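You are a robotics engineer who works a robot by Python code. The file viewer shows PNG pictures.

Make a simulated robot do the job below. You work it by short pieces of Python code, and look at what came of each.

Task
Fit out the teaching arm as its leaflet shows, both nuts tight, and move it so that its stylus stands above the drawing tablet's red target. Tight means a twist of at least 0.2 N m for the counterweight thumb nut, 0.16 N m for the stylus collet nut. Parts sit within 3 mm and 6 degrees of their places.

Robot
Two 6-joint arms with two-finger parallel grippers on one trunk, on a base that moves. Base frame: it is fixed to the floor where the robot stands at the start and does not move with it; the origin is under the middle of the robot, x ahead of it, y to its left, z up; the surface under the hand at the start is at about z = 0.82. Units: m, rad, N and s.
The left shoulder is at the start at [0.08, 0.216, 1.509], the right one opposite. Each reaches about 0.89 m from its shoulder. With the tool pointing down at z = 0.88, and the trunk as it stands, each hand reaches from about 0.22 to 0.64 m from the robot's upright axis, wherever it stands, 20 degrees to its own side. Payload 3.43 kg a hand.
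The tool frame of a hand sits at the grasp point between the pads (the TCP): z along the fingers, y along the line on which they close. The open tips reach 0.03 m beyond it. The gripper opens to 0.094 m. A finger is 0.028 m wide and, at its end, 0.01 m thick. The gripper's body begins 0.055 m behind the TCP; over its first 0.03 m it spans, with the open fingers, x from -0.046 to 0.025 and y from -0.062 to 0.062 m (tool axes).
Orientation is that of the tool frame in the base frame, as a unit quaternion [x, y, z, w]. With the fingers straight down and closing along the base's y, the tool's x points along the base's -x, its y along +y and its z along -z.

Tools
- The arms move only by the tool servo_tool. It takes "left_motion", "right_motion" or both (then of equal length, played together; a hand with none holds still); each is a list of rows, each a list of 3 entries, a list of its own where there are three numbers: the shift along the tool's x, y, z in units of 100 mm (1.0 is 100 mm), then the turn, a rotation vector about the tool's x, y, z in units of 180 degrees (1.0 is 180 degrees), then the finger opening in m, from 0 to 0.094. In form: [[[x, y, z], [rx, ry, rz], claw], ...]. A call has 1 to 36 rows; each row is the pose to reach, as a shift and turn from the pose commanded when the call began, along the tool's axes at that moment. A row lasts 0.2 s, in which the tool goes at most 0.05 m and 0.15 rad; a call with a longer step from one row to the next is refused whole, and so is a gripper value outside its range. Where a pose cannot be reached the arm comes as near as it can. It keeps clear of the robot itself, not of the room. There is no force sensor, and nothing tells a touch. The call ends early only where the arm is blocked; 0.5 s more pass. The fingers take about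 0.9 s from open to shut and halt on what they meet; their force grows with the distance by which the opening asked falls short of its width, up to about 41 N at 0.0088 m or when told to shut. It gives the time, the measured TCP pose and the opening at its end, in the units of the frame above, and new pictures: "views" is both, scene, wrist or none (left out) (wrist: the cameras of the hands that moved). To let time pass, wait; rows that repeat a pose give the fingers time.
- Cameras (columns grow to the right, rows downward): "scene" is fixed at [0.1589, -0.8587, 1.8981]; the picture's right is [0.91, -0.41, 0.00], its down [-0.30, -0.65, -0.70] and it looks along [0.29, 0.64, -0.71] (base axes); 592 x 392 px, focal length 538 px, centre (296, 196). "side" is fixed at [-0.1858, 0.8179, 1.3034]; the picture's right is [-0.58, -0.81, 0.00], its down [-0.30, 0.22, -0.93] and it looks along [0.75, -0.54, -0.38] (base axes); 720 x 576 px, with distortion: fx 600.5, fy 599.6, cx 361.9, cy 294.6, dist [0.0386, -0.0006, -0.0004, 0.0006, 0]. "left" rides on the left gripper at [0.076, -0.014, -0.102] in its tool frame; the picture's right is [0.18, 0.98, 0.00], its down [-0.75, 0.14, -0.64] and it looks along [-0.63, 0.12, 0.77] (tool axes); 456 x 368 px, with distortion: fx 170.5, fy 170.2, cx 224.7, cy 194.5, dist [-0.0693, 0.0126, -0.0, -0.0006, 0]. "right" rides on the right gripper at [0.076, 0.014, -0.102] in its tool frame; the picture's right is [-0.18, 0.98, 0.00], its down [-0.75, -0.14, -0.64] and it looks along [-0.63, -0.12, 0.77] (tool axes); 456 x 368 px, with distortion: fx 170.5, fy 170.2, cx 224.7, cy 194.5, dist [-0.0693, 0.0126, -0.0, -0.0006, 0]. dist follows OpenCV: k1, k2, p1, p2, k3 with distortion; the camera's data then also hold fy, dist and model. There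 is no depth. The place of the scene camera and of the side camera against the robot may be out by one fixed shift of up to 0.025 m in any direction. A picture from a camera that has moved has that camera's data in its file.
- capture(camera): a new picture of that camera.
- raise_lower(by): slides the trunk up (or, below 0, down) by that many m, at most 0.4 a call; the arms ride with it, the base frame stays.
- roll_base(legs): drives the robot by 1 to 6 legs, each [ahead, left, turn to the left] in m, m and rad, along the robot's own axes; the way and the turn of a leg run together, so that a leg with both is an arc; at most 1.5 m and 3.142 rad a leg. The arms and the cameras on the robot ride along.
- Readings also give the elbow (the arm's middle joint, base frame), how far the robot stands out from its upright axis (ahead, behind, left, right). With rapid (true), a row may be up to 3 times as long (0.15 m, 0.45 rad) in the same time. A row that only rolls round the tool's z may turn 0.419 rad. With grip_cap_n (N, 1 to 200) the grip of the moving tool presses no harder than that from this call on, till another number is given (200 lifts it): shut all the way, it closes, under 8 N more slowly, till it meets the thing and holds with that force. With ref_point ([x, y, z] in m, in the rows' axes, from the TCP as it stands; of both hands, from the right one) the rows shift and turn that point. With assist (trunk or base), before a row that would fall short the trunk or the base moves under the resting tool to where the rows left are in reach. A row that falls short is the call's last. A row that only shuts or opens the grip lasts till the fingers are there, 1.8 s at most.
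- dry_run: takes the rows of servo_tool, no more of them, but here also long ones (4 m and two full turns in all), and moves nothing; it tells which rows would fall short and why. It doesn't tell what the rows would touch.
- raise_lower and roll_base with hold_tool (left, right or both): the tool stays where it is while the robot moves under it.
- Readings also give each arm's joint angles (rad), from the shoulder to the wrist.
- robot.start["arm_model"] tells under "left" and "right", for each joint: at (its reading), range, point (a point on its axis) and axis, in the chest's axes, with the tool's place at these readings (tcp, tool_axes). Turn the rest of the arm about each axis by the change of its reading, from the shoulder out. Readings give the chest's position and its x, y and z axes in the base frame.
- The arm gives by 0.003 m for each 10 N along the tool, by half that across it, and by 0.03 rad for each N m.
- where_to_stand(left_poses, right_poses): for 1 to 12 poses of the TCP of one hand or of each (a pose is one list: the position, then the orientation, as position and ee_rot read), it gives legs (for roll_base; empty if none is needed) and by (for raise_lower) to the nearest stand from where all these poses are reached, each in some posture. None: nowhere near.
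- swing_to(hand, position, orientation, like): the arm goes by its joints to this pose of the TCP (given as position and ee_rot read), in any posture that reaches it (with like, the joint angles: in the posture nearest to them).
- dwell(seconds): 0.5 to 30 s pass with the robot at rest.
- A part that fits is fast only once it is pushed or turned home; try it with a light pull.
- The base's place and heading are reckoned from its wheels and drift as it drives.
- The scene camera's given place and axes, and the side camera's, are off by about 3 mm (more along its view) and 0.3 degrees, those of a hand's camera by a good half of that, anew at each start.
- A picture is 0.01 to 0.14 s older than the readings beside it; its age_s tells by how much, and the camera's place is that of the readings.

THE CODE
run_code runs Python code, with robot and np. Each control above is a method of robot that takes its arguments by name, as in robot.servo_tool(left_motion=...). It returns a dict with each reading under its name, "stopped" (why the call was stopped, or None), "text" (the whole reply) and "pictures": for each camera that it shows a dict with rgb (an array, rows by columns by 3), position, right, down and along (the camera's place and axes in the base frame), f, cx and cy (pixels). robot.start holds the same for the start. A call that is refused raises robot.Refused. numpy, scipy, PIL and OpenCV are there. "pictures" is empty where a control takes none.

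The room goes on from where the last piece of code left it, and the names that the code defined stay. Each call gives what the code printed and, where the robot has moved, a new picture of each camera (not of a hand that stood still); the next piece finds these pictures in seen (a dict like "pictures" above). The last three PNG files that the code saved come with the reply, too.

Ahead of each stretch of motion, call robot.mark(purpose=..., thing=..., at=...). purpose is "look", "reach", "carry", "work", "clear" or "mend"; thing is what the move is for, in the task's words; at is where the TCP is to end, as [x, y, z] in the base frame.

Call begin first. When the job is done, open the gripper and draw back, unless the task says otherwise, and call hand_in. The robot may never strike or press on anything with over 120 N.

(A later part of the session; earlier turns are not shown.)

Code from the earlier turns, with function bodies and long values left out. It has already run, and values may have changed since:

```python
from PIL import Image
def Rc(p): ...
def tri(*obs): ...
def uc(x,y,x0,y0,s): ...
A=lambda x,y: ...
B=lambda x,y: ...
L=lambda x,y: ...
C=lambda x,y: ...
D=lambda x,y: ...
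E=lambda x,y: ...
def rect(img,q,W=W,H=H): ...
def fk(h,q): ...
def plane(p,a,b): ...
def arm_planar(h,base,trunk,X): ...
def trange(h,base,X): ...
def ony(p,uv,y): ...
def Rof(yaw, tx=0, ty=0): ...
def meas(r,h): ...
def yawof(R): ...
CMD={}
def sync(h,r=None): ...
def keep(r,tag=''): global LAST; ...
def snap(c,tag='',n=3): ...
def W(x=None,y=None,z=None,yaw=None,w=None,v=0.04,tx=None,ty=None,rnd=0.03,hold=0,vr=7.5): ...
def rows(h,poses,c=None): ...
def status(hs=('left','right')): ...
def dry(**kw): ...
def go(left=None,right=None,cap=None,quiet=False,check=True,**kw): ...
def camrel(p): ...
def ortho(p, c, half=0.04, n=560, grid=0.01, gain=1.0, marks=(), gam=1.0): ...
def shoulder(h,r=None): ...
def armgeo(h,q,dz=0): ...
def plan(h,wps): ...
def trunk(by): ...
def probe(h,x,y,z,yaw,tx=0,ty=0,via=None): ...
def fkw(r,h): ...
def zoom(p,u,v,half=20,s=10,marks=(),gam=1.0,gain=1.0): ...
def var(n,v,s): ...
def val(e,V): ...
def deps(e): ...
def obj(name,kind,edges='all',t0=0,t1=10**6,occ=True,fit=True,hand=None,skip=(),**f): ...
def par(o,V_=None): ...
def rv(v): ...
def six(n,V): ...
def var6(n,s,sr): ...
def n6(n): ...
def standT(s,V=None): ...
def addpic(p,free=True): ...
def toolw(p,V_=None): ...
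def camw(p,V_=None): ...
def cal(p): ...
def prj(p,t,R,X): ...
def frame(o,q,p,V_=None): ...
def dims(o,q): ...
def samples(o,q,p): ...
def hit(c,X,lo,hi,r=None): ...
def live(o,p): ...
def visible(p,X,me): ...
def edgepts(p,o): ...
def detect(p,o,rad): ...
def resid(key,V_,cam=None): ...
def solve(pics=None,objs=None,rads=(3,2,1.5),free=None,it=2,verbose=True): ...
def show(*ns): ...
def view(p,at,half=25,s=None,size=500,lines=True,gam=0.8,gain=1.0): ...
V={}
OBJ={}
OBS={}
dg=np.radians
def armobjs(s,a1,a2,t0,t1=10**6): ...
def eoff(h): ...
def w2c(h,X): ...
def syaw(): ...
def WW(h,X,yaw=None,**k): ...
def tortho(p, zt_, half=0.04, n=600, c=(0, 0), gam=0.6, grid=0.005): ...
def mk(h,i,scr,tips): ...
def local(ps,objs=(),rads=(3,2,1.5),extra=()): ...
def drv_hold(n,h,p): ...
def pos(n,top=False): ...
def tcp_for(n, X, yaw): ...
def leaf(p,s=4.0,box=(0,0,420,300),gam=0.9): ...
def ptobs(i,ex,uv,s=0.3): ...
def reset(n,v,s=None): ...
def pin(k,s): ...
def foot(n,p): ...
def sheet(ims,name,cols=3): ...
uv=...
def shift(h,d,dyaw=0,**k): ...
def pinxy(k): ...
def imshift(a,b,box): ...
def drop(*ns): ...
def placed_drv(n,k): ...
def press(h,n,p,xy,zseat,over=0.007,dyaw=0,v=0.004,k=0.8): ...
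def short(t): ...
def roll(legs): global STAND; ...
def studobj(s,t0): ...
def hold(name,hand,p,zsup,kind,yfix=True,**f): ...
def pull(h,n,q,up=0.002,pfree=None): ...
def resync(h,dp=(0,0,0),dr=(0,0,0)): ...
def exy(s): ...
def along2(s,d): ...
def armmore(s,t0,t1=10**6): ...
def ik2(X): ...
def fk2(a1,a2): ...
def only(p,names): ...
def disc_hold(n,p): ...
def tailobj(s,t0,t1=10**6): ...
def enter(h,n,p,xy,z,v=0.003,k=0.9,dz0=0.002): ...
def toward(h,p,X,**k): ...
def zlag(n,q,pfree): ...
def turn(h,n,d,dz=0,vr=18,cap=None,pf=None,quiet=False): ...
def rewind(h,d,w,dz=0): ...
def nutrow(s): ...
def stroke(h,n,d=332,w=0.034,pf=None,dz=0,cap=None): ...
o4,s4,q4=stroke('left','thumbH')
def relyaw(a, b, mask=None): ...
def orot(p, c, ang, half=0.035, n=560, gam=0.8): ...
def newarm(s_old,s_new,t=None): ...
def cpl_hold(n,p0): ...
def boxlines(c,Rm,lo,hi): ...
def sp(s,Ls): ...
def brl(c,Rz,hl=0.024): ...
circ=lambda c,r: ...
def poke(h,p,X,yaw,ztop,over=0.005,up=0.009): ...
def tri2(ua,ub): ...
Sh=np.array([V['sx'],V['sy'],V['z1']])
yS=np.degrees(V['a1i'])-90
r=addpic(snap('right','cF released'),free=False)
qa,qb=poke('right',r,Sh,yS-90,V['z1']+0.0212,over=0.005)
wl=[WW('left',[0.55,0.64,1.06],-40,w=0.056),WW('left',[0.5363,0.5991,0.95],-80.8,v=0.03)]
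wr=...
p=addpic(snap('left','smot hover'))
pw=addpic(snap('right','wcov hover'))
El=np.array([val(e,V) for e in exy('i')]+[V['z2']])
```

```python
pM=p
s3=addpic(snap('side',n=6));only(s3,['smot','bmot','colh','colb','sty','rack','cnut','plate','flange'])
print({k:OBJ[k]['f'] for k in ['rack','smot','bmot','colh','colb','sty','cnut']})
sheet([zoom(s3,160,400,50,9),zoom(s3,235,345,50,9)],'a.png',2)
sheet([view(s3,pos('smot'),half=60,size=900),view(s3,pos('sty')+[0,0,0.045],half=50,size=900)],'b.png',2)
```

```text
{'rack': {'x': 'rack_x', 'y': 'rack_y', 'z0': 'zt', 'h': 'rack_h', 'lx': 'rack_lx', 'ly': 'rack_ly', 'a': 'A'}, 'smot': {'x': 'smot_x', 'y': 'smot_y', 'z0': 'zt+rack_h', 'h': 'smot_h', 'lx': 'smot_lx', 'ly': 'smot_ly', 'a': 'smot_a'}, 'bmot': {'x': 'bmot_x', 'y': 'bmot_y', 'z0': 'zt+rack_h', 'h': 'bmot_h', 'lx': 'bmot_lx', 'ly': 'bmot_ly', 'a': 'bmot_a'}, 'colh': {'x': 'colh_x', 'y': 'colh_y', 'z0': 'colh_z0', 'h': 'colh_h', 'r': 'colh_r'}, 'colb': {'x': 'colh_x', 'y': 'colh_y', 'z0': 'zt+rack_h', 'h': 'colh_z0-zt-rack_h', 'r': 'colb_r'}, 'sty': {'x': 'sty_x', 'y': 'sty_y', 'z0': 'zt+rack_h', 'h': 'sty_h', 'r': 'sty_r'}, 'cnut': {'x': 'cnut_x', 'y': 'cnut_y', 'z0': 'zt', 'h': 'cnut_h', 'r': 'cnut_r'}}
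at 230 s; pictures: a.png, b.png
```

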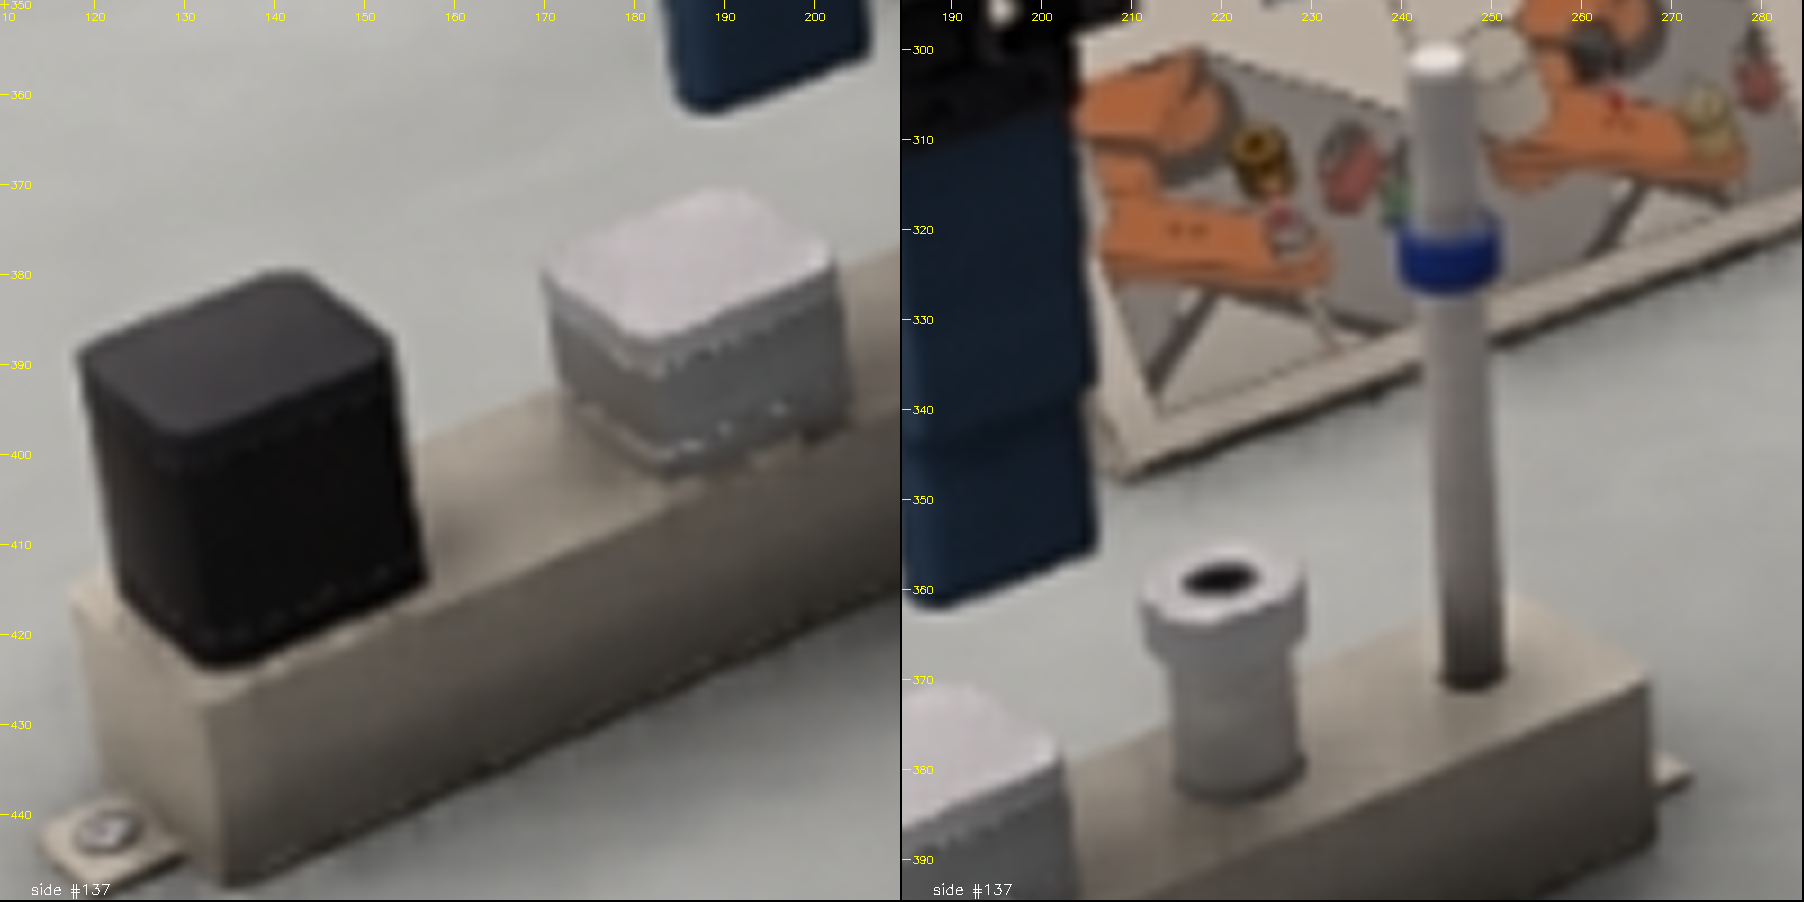

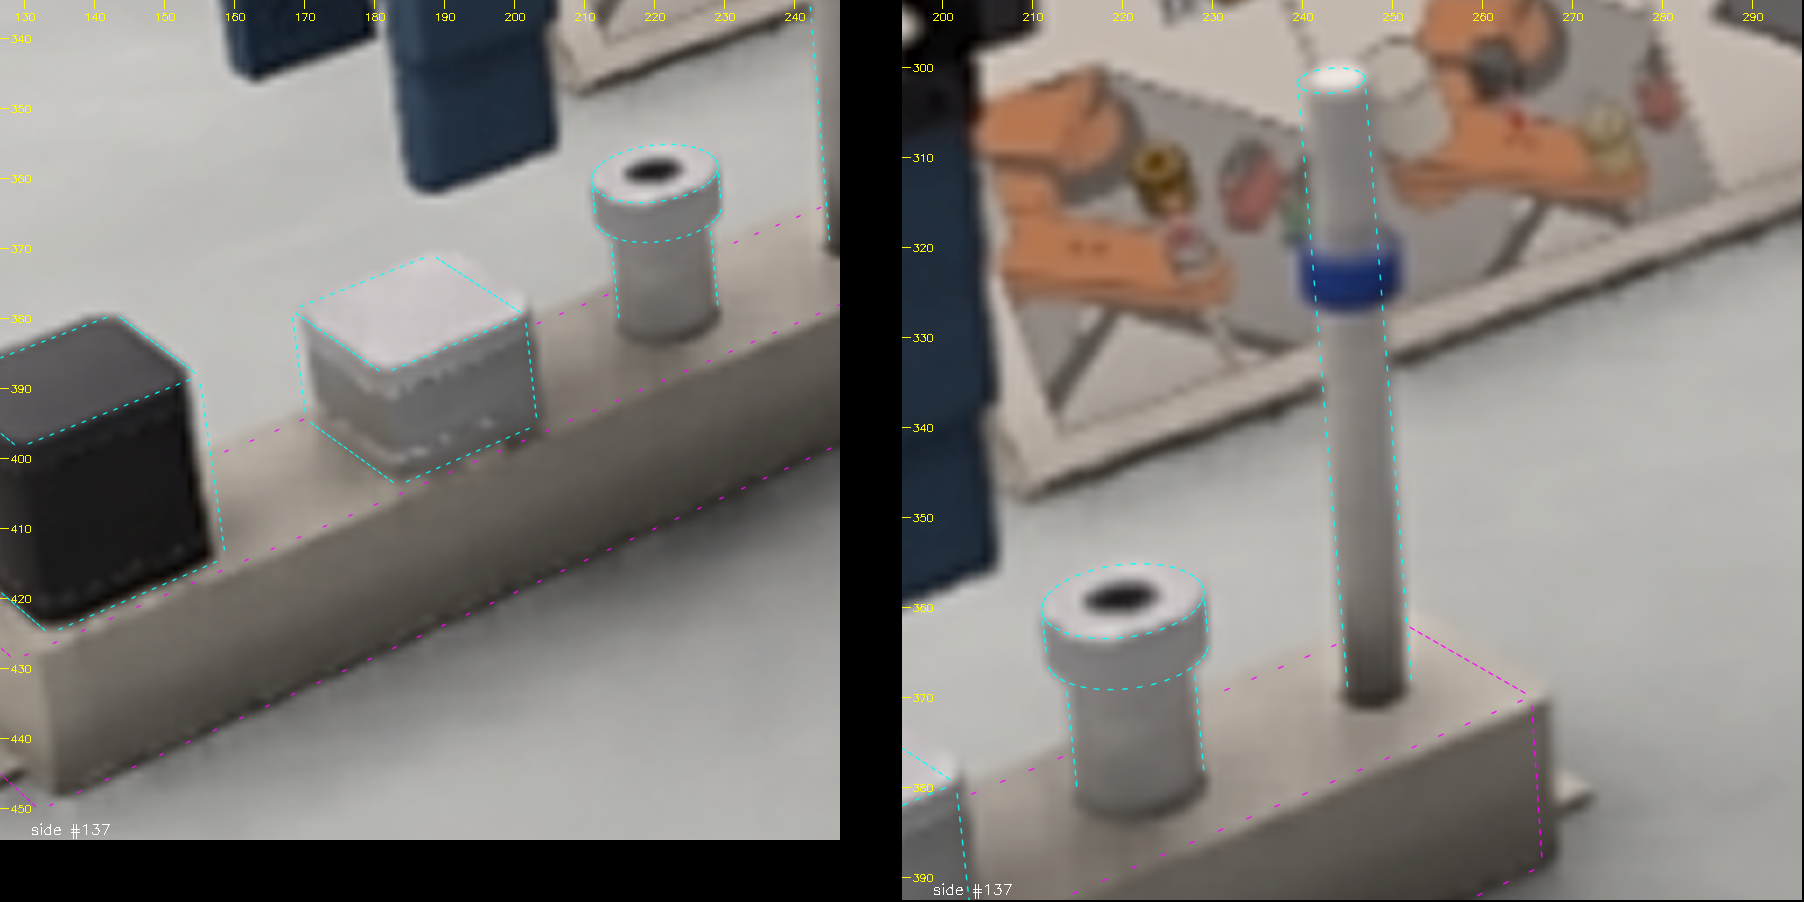

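```python
def redo(n,*a,**k):
    for key in [key for key in OBS if key[1]==n]:del OBS[key]
    obj(n,*a,**k)
var('mw',0.035,0.001);t0=pM['id']
redo('rack','box',t0=t0,x=(0.538,0.003),y=(0.581,0.003),z0='zt',h=(0.032,0.002),lx=(0.040,0.002),ly=(0.212,0.004),a='A')
redo('smot','box',edges='t',t0=t0,x=(0.5365,0.003),y=(0.597,0.003),z0='zt+rack_h',h=(0.025,0.002),lx='mw',ly='mw',a=(dg(9.2),0.03))
redo('bmot','box',edges='t',t0=t0,x=(0.5255,0.003),y=(0.666,0.003),z0='zt+rack_h',h=(0.039,0.002),lx='mw',ly='mw',a=(dg(9.2),0.03))
for n_,v_ in dict(rack_x=0.538,rack_y=0.581,rack_h=0.032,rack_lx=0.04,rack_ly=0.212,smot_x=0.5365,smot_y=0.597,bmot_x=0.5255,bmot_y=0.666).items():reset(n_,v_)
redo('colo','cyl',edges='t',occ=False,t0=t0,x='colh_x',y='colh_y',z0='colh_z0+colh_h',h=0,r=(0.005,0.001))
OBJ['sty']['fit']=False
local([pM,s3],['rack','smot','bmot','colh','colb','colo'],extra=['mw']);show('rack','smot','bmot','colh','colb','colo');print(toolw(pM)[0],yawof(toolw(pM)[1]))
sheet([view(pM,pos('smot',True)+[0,0.02,0],half=100,size=900),view(s3,pos('smot'),half=85,size=900)],'a.png',2)
```

```text
fit: 57 blocks, median |r| 0.23 px
rack x=538.7(0.3) y=582.9(0.4) z0=818.2(0.4) h=32.3(0.2) lx=43.8(0.4) ly=210.4(0.7) a=9.3(0.0) views [135, 137]
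smot x=536.5(0.3) y=597.2(0.3) z0=850.5 h=25.4(0.4) lx=34.5(0.1) ly=34.5(0.1) a=9.6(0.7) views [135, 137]
bmot x=525.4(0.3) y=666.1(0.2) z0=850.5 h=39.5(0.3) lx=34.5(0.1) ly=34.5(0.1) a=9.3(0.5) views [135, 137]
colh x=545.4(0.0) y=543.0(0.0) z0=875.6(0.2) h=9.2(0.2) r=12.5(0.0) views [88, 91, 94, 95, 118, 119, 135, 137]
colb x=545.4(0.0) y=543.0(0.0) z0=850.5 h=25.1 r=10.0(0.1) views [88, 91, 94, 95, 118, 119, 135, 137]
colo x=545.4(0.0) y=543.0(0.0) z0=884.9 h=0.0 r=5.2(0.2) views [135]
[0.5361 0.5973 0.9511] [-80.7668  -0.0887   0.0533]
at 230 s; pictures: a.png
```

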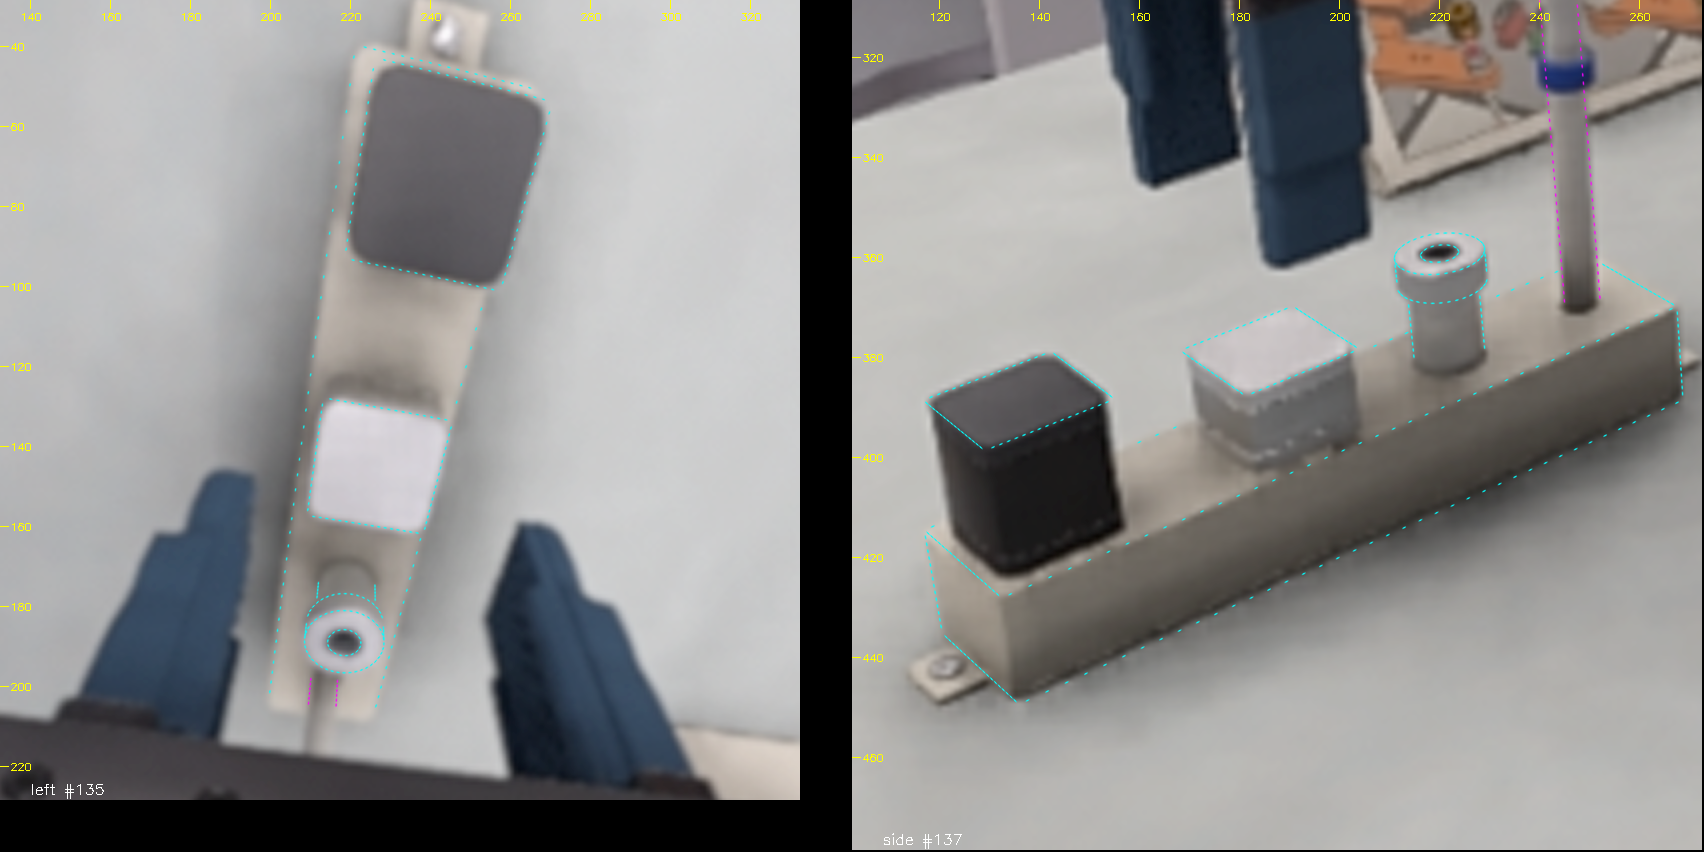

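```python
def grab(h,p,X,yaw,w,names=(),v=0.02,tol=0.0007):
    t,R=toolw(p);dy=(yaw-yawof(R)[0]+180)%360-180
    go(**{h:[toward(h,p,np.array(X)+[0,0,0.015],dyaw=dy,v=v,w=w,rnd=0.004),toward(h,p,X,dyaw=dy,v=0.008)]},quiet=True)
    q=addpic(snap(h,'at grip'));local([p,q],names);t,R=toolw(q);print('at',t,yawof(R),'off',(np.array(X)-t)*1000);return q
X=pos('smot')+[0,0,0.037]
q=grab('left',pM,X,9.3-90,0.048,['smot','bmot','rack']);show('smot','bmot')
d=pos('smot')+[0,0,0.037]-toolw(q)[0];print(d*1000)
Image.fromarray(view(q,pos('smot',True),half=70,size=800)).save('a.png')
```

```text
fit: 42 blocks, median |r| 0.22 px
at [0.5368 0.5979 0.8874] [-80.7184   0.1927   0.0652] off [-0.2997 -0.6914  0.1181]
smot x=536.4(0.2) y=597.3(0.2) z0=850.6 h=25.6(0.4) lx=34.5(0.1) ly=34.5(0.1) a=9.7(0.5) views [137, 135, 138]
bmot x=525.3(0.2) y=666.0(0.2) z0=850.6 h=39.5(0.3) lx=34.5(0.1) ly=34.5(0.1) a=9.3(0.3) views [137, 135, 138]
[-0.4062 -0.6082  0.1298]
at 231 s; pictures: scene, right, left, side, a.png
```

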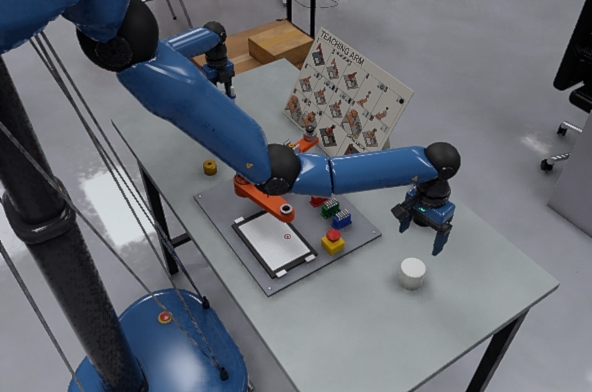

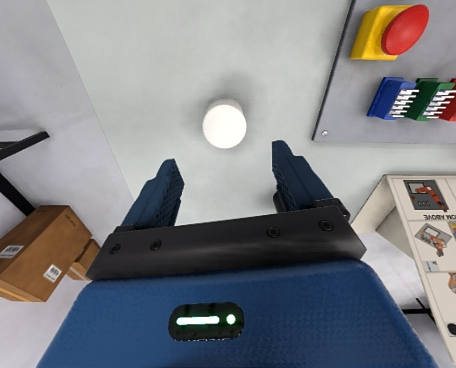

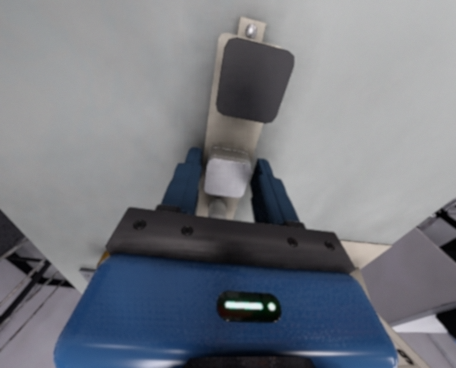

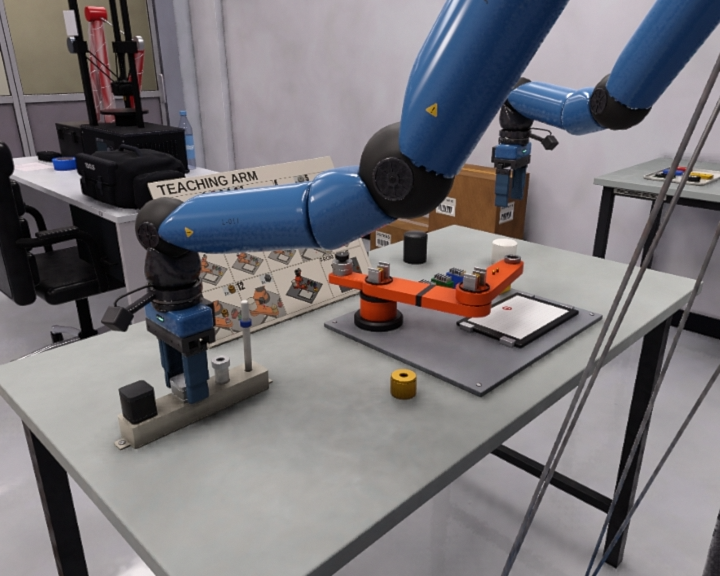

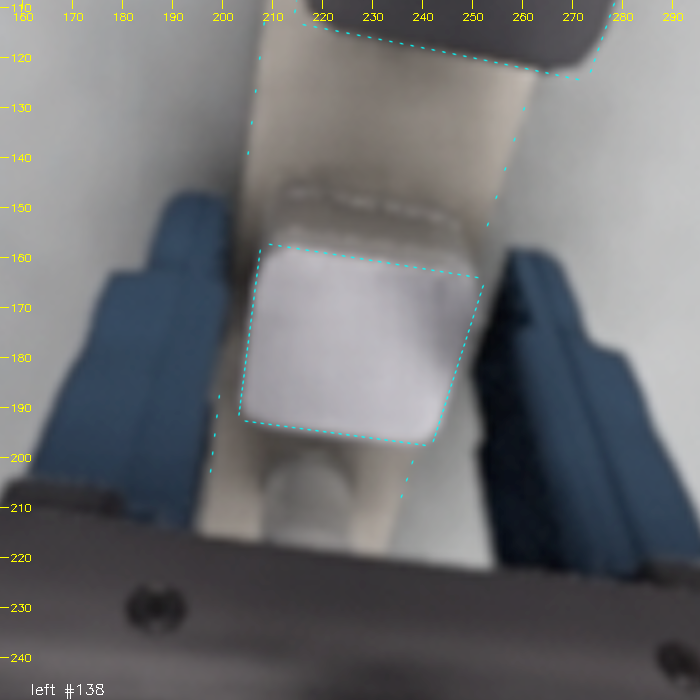

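```python
go(left=[W(w=0)])
p0=addpic(snap('left','smot grip'),free=False);OBJ['smot']['t1']=p0['id']
hold('smH','left',p0,'zt+rack_h','box',yfix=False,edges='t',lx='mw',ly='mw',h='smot_h',a=0.)
local([p0],['smH']);show('smH')
robot.mark(purpose='carry',thing='silver motor to the elbow',at=[0.450,0.133,0.993])
go(left=[shift('left',[0,0,0.012],v=0.006,rnd=0),shift('left',[0,0,0.05],v=0.02)])
p1=addpic(snap('left','smot lifted'));local([p0,p1],['smH']);show('smH');f,a=foot('smH',p1);print(f,a)
s4=addpic(snap('side',n=6));only(s4,['rack','bmot','colh','cnut','plate','flange']);local([s4])
uv=prj(s4,*camw(s4),f[None]+np.array([[0,0,0],[0,0,-0.01],[0,0,-0.02]]));print(uv)
sheet([zoom(s4,uv[0,0],uv[0,1]+10,40,11,marks=uv),view(p1,f,half=60,size=880)],'a.png',2)
```

```text
left at [0.5356 0.5985 0.8878] yaw,tilt [-80.83   0.16   0.01] err mm/deg [-0.3  -1.39  0.66 -0.12  0.16  0.01] w 0.0347 q [0.428, 0.37, 0.0, 1.028, -0.003, -1.396, -1.998]
t 232.0 trunk [-0.84, 0.0] chest [0.0996, 0.11, 1.5069] stopped None
fit: 3 blocks, median |r| 0.17 px
smH z0=-36.5(0.3) lx=34.5(0.1) ly=34.5(0.1) h=25.6(0.4) a=0.0 x=0.6(0.3) y=0.4(0.2) views [139]
left at [0.5354 0.5978 0.9373] yaw,tilt [-80.83   0.24   0.1 ] err mm/deg [-0.48 -2.1   0.16 -0.12  0.24  0.1 ] w 0.0347 q [0.428, 0.332, 0.0, 1.244, -0.003, -1.576, -1.997]
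t 233.4 trunk [-0.84, 0.0] chest [0.0999, 0.1101, 1.5069] stopped None
fit: 8 blocks, median |r| 0.18 px
smH z0=-36.5(0.3) lx=34.5(0.1) ly=34.5(0.1) h=25.6(0.4) a=0.0 x=0.5(0.2) y=0.4(0.1) views [139, 140]
[0.5368 0.5966 0.9001] -80.75381328166857
Traceback (most recent call last):
  File "code102", line 8, in <module>
    s4=addpic(snap('side',n=6));only(s4,['rack','bmot','colh','cnut','plate','flange']);local([s4])
                                                                                        ~~~~~^^^^^^
  File "code25", line 14, in local
    solve(pics=ids,rads=rads,free=lambda n:n in fr)
    ~~~~~^^^^^^^^^^^^^^^^^^^^^^^^^^^^^^^^^^^^^^^^^^
ValueError: need at least one array to concatenate
at 233 s; pictures: scene, left, side
```

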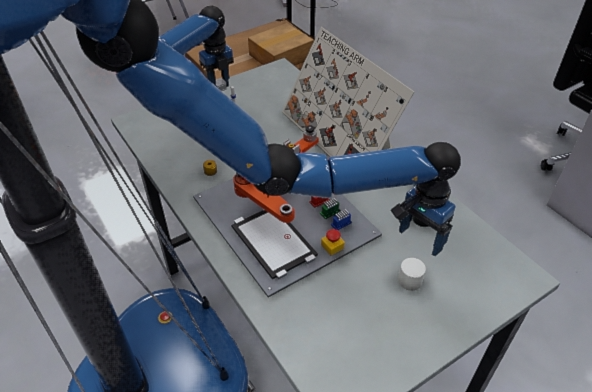

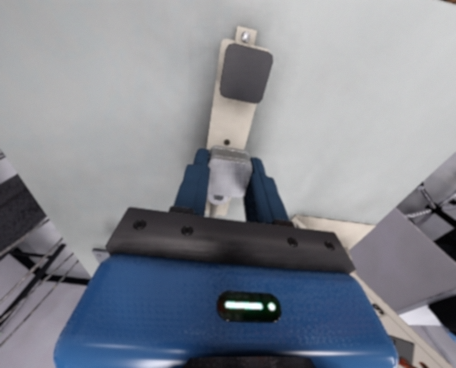

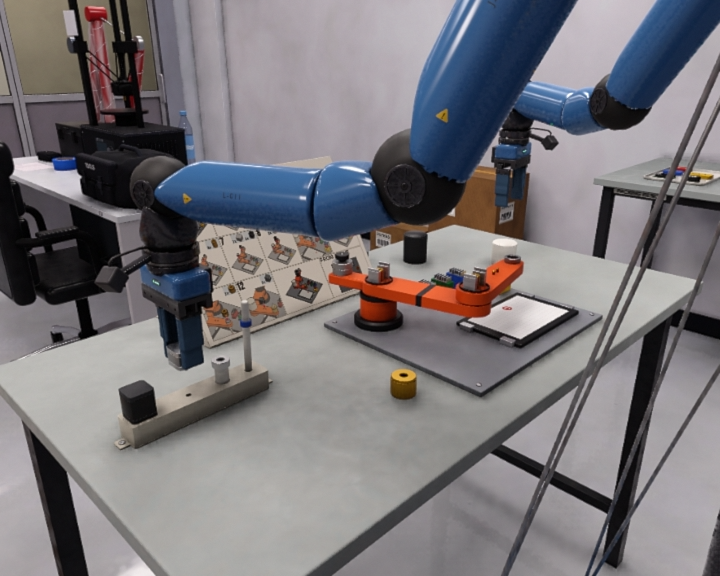

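```python
uv=prj(s4,*camw(s4),f[None]+np.array([[0,0,0],[0,0,-0.01],[0,0,-0.02]]));print(uv)
sheet([zoom(s4,uv[0,0],uv[0,1]+10,40,11,marks=uv),ortho(cal(p1),pos('smot'),0.015,n=880,grid=0.005,marks=[pos('smot')[:2]])],'a.png',2)
```

```text
[[184.5571 362.7453]
 [185.3546 369.2099]
 [186.1434 375.6173]]
at 233 s; pictures: a.png
```

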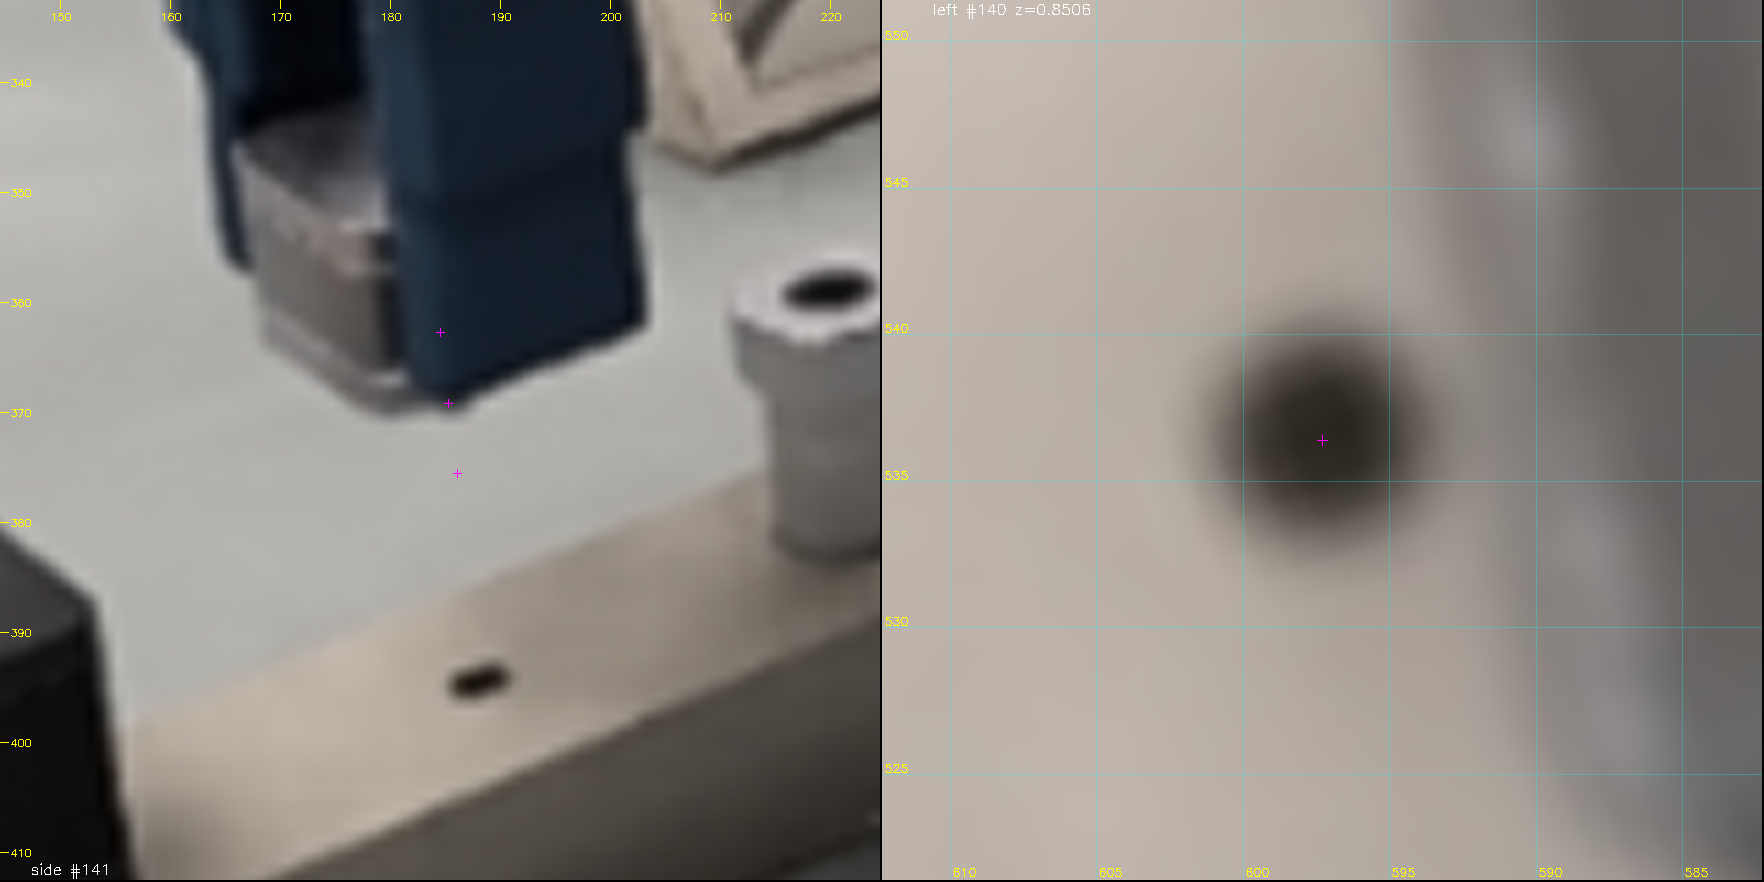

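```python
yE=np.degrees(V['a2i'])-360
X=tcp_for('smH',El+[0,0,0.040],yE);print(X,yE)
go(left=[WW('left',[0.48,0.575,1.0],v=0.04),WW('left',[0.452,0.40,1.028],yE+1,v=0.045),WW('left',X+[0,0.02,0.018],yE,v=0.045,rnd=0.012),WW('left',X,yE,v=0.012)])
p=addpic(snap('left','smot above elbow'));local([p]);f,a=foot('smH',p);print(f,a,(El-f)*1000,yawof(toolw(p)[1]))
s5=snap('side',n=6);uv=prj(s4,*camw(s4),f[None]+np.array([[0,0,0],[0,0,-0.01]]))
sheet([view(p,El+[0,0,0.03],half=50,size=700),view(p,El,half=190,size=700),zoom(s5,uv[0,0],uv[0,1],35,10,marks=uv)],'a.png',3)
```

```text
[0.4498 0.133  1.009 ] -71.20644792530493
left at [0.4499 0.1347 1.0091] yaw,tilt [-71.04  -0.13  -0.19] err mm/deg [ 0.68 -0.2  -0.31  0.14 -0.13 -0.19] w 0.0347 q [-0.745, 0.042, 0.0, 1.859, 0.0, -1.897, -0.656]
t 236.6 trunk [-0.84, 0.0] chest [0.0999, 0.1102, 1.5069] stopped None
fit: 12 blocks, median |r| 0.32 px
[0.4495 0.1337 0.9738] -71.20399804679732 [  0.8386  -1.0187 -41.3027] [-71.2037  -0.127   -0.2113]
at 237 s; pictures: scene, left, side, a.png
```

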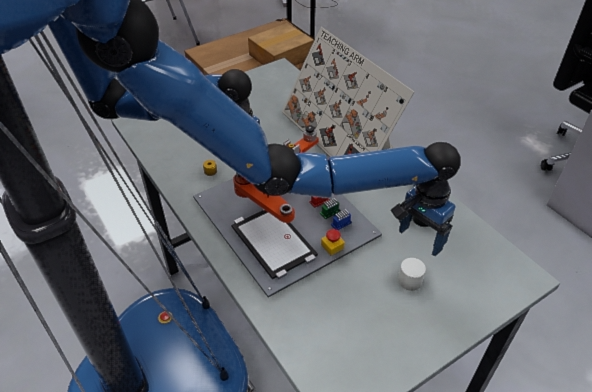

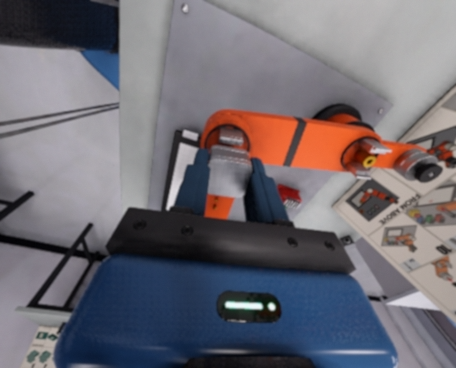

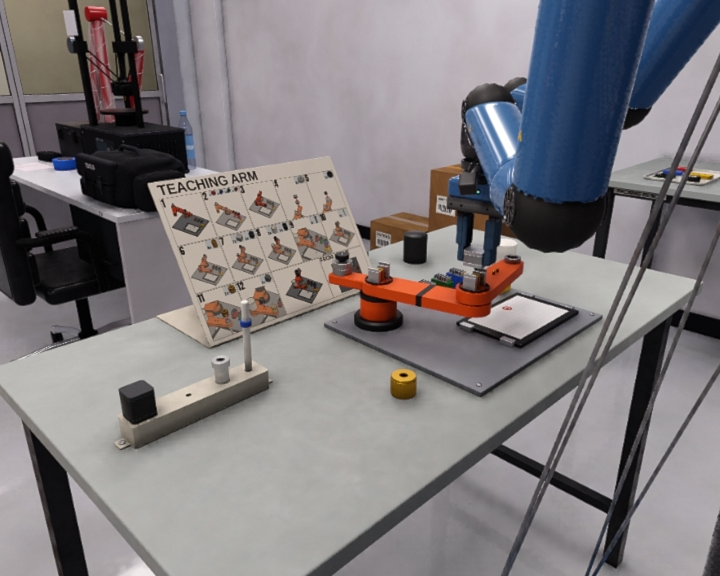

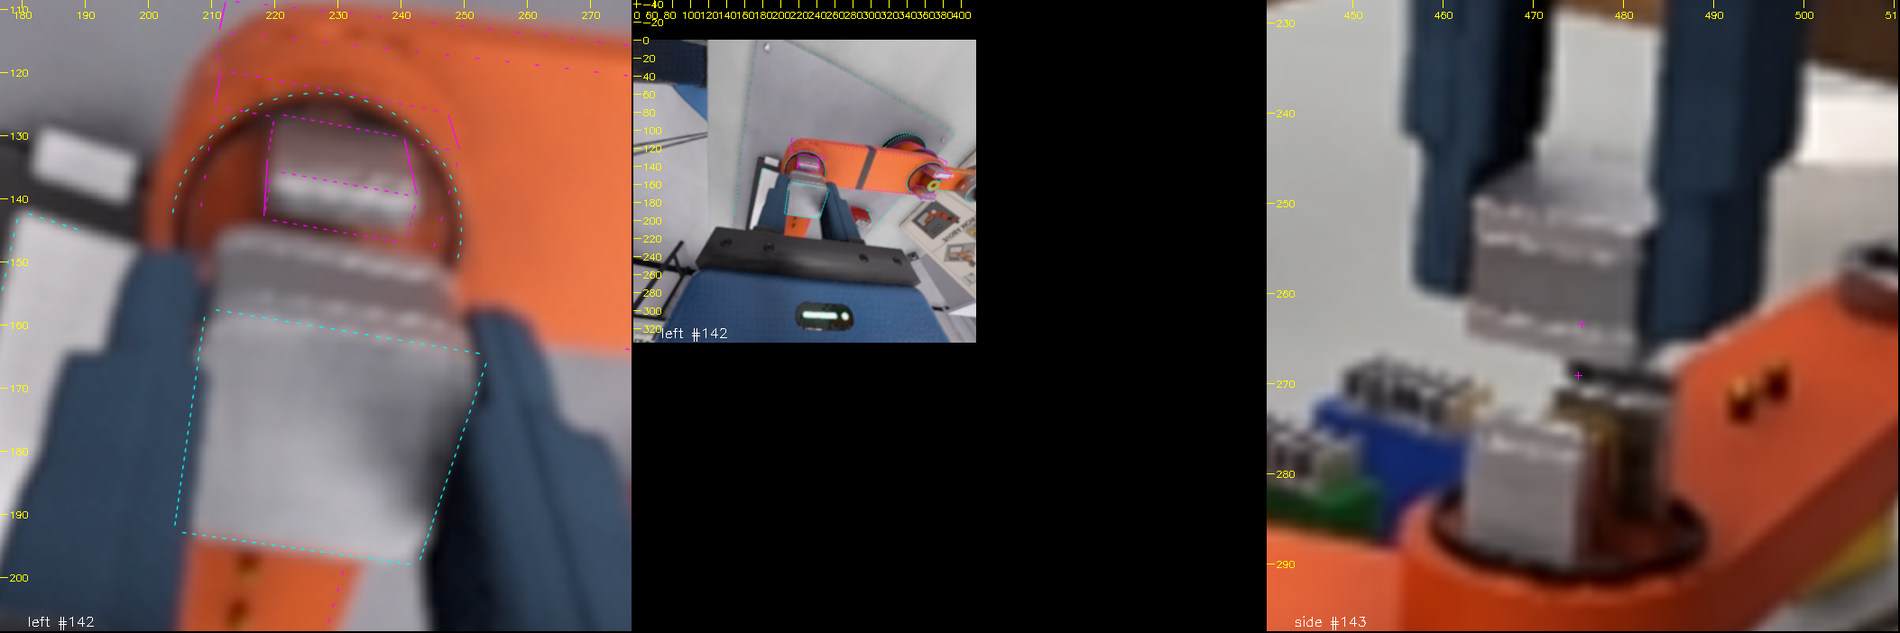

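```python
pa=p
go(left=[shift('left',[(El-f)[0]*0.8,(El-f)[1]*0.8,V['z2']+0.0335-f[2]],v=0.005)],quiet=True)
p=addpic(snap('left','smot just above'));local([pa,p]);f,a=foot('smH',p);print(f,a,(El-f)*1000,yawof(toolw(p)[1]))
s5=snap('side',n=6);uv=prj(s4,*camw(s4),f[None]+np.array([[0,0,0],[0,0,-0.01]]))
sheet([view(p,El+[0,0,0.02],half=30,size=700),zoom(s5,uv[0,0],uv[0,1],25,14,marks=uv)],'a.png',3)
```

```text
fit: 24 blocks, median |r| 0.32 px
[0.4501 0.1321 0.9659] -71.23185817589955 [  0.2153   0.5885 -33.4415] [-71.2315  -0.1422  -0.266 ]
at 237 s; pictures: scene, left, side, a.png
```

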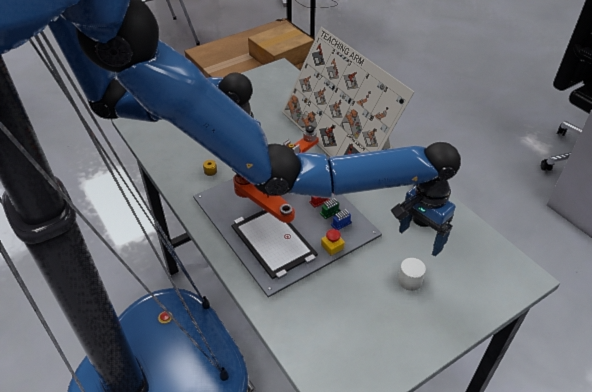

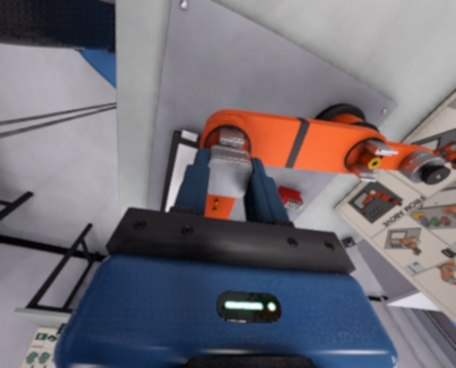

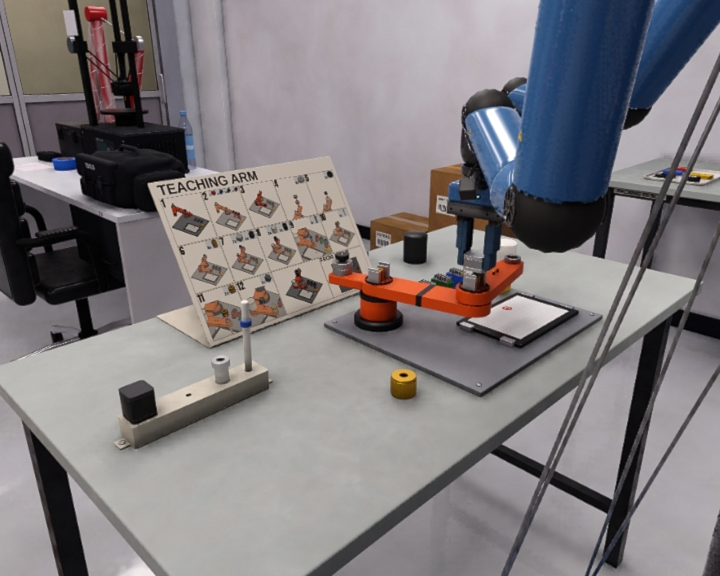

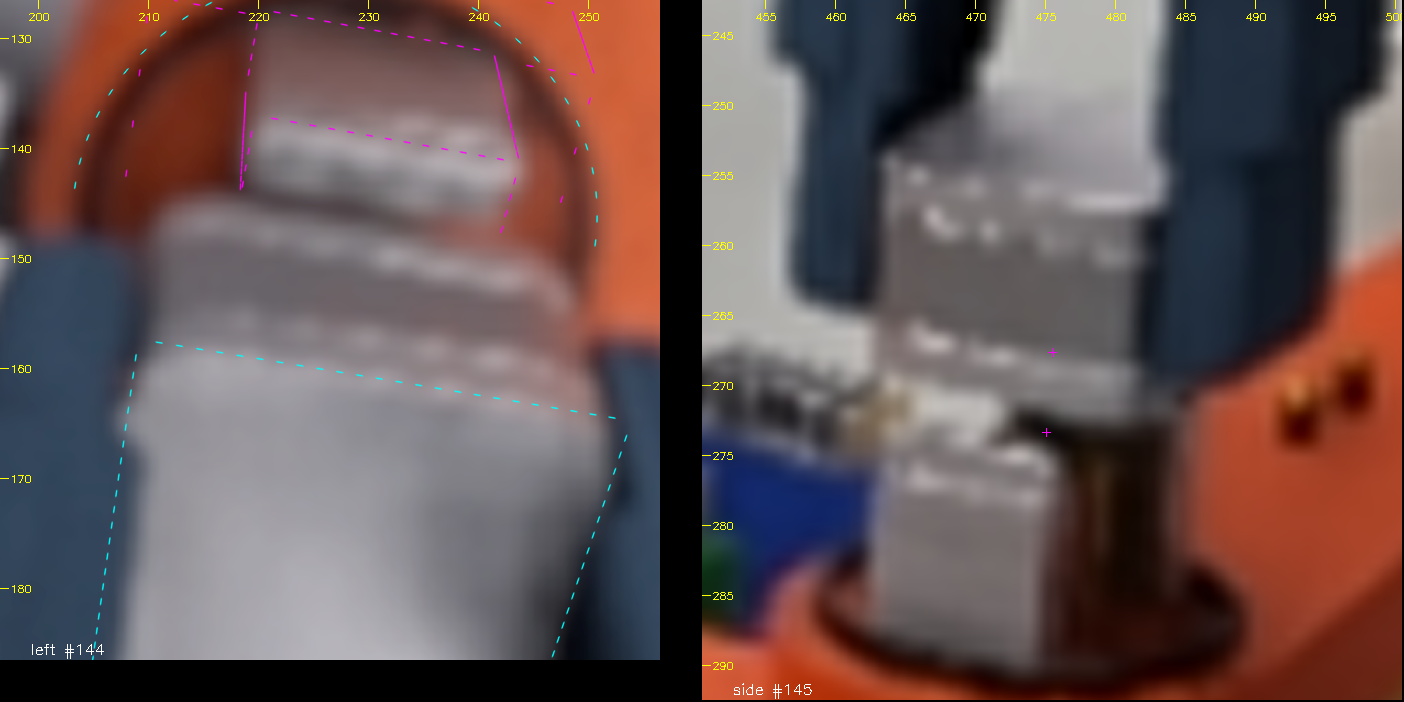

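```python
pfree=p
q,lag=enter('left','smH',p,El[:2],V['z2']+0.0225,k=0.6)
f,a=foot('smH',q);print('above link',f[2]-V['z2'],a,yawof(toolw(q)[1]))
s5=snap('side',n=6)
sheet([view(q,El+[0,0,0.02],half=30,size=700),zoom(s5,uv[0,0],uv[0,1],25,14)],'a.png',3)
```

```text
fit: 12 blocks, median |r| 0.34 px
entered foot [0.4505 0.1327 0.9618] off [-0.1505  0.0003] lag mm 6.8
above link 0.0292627608112086 -71.30595617087457 [-71.3048  -0.6385  -0.4071]
at 239 s; pictures: scene, left, side, a.png
```

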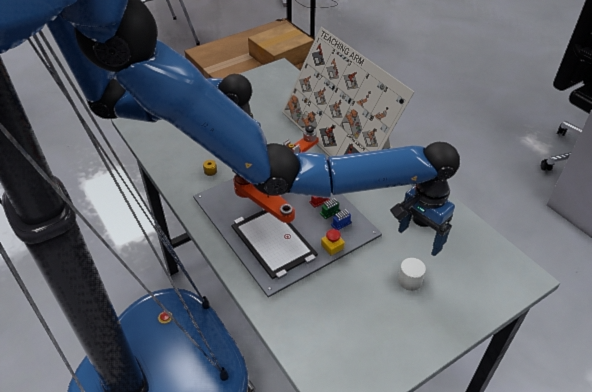

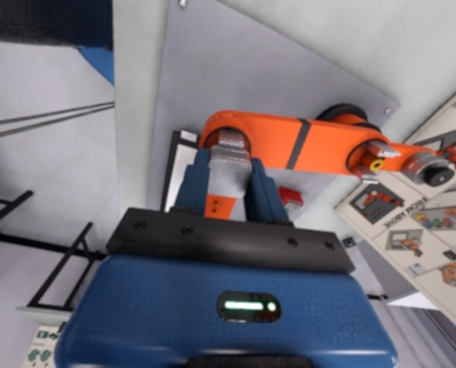

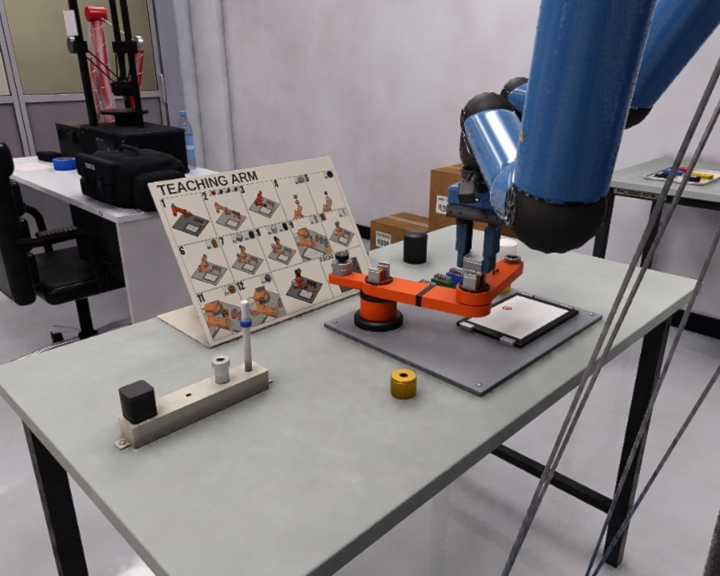

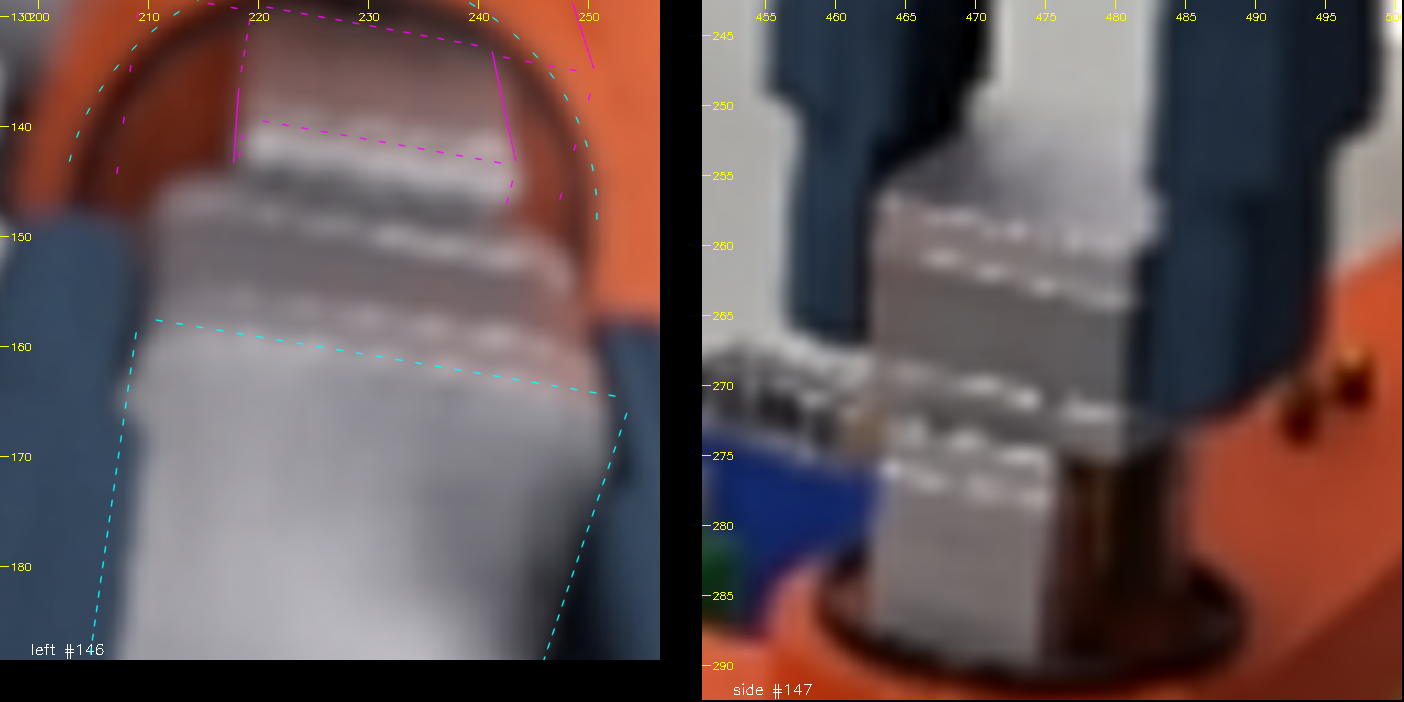

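```python
n2=-np.array([np.cos(V['a2i']),np.sin(V['a2i'])])
go(left=[shift('left',[0,0,0.0065],v=0.007,rnd=0),shift('left',[*(n2*0.0011),0.0065],v=0.0011,rnd=0),shift('left',[*(n2*0.0011),0.0],v=0.0025)],quiet=True)
q=addpic(snap('left','smot 2nd'),free=False);local([q]);f,a=foot('smH',q);print('above link',f[2]-V['z2'],(El-f)[:2]*1000,a,yawof(toolw(q)[1]),zlag('',q,pfree))
s5=snap('side',n=6)
sheet([view(q,El+[0,0,0.02],half=30,size=700),zoom(s5,uv[0,0],uv[0,1],25,14)],'a.png',3)
```

```text
fit: 12 blocks, median |r| 0.37 px
above link 0.024411636784663404 [ 0.3516 -1.1747] -71.31594224699118 [-71.3161   0.1396  -0.1363] 0.0019151838076174599
at 240 s; pictures: scene, left, side, a.png
```

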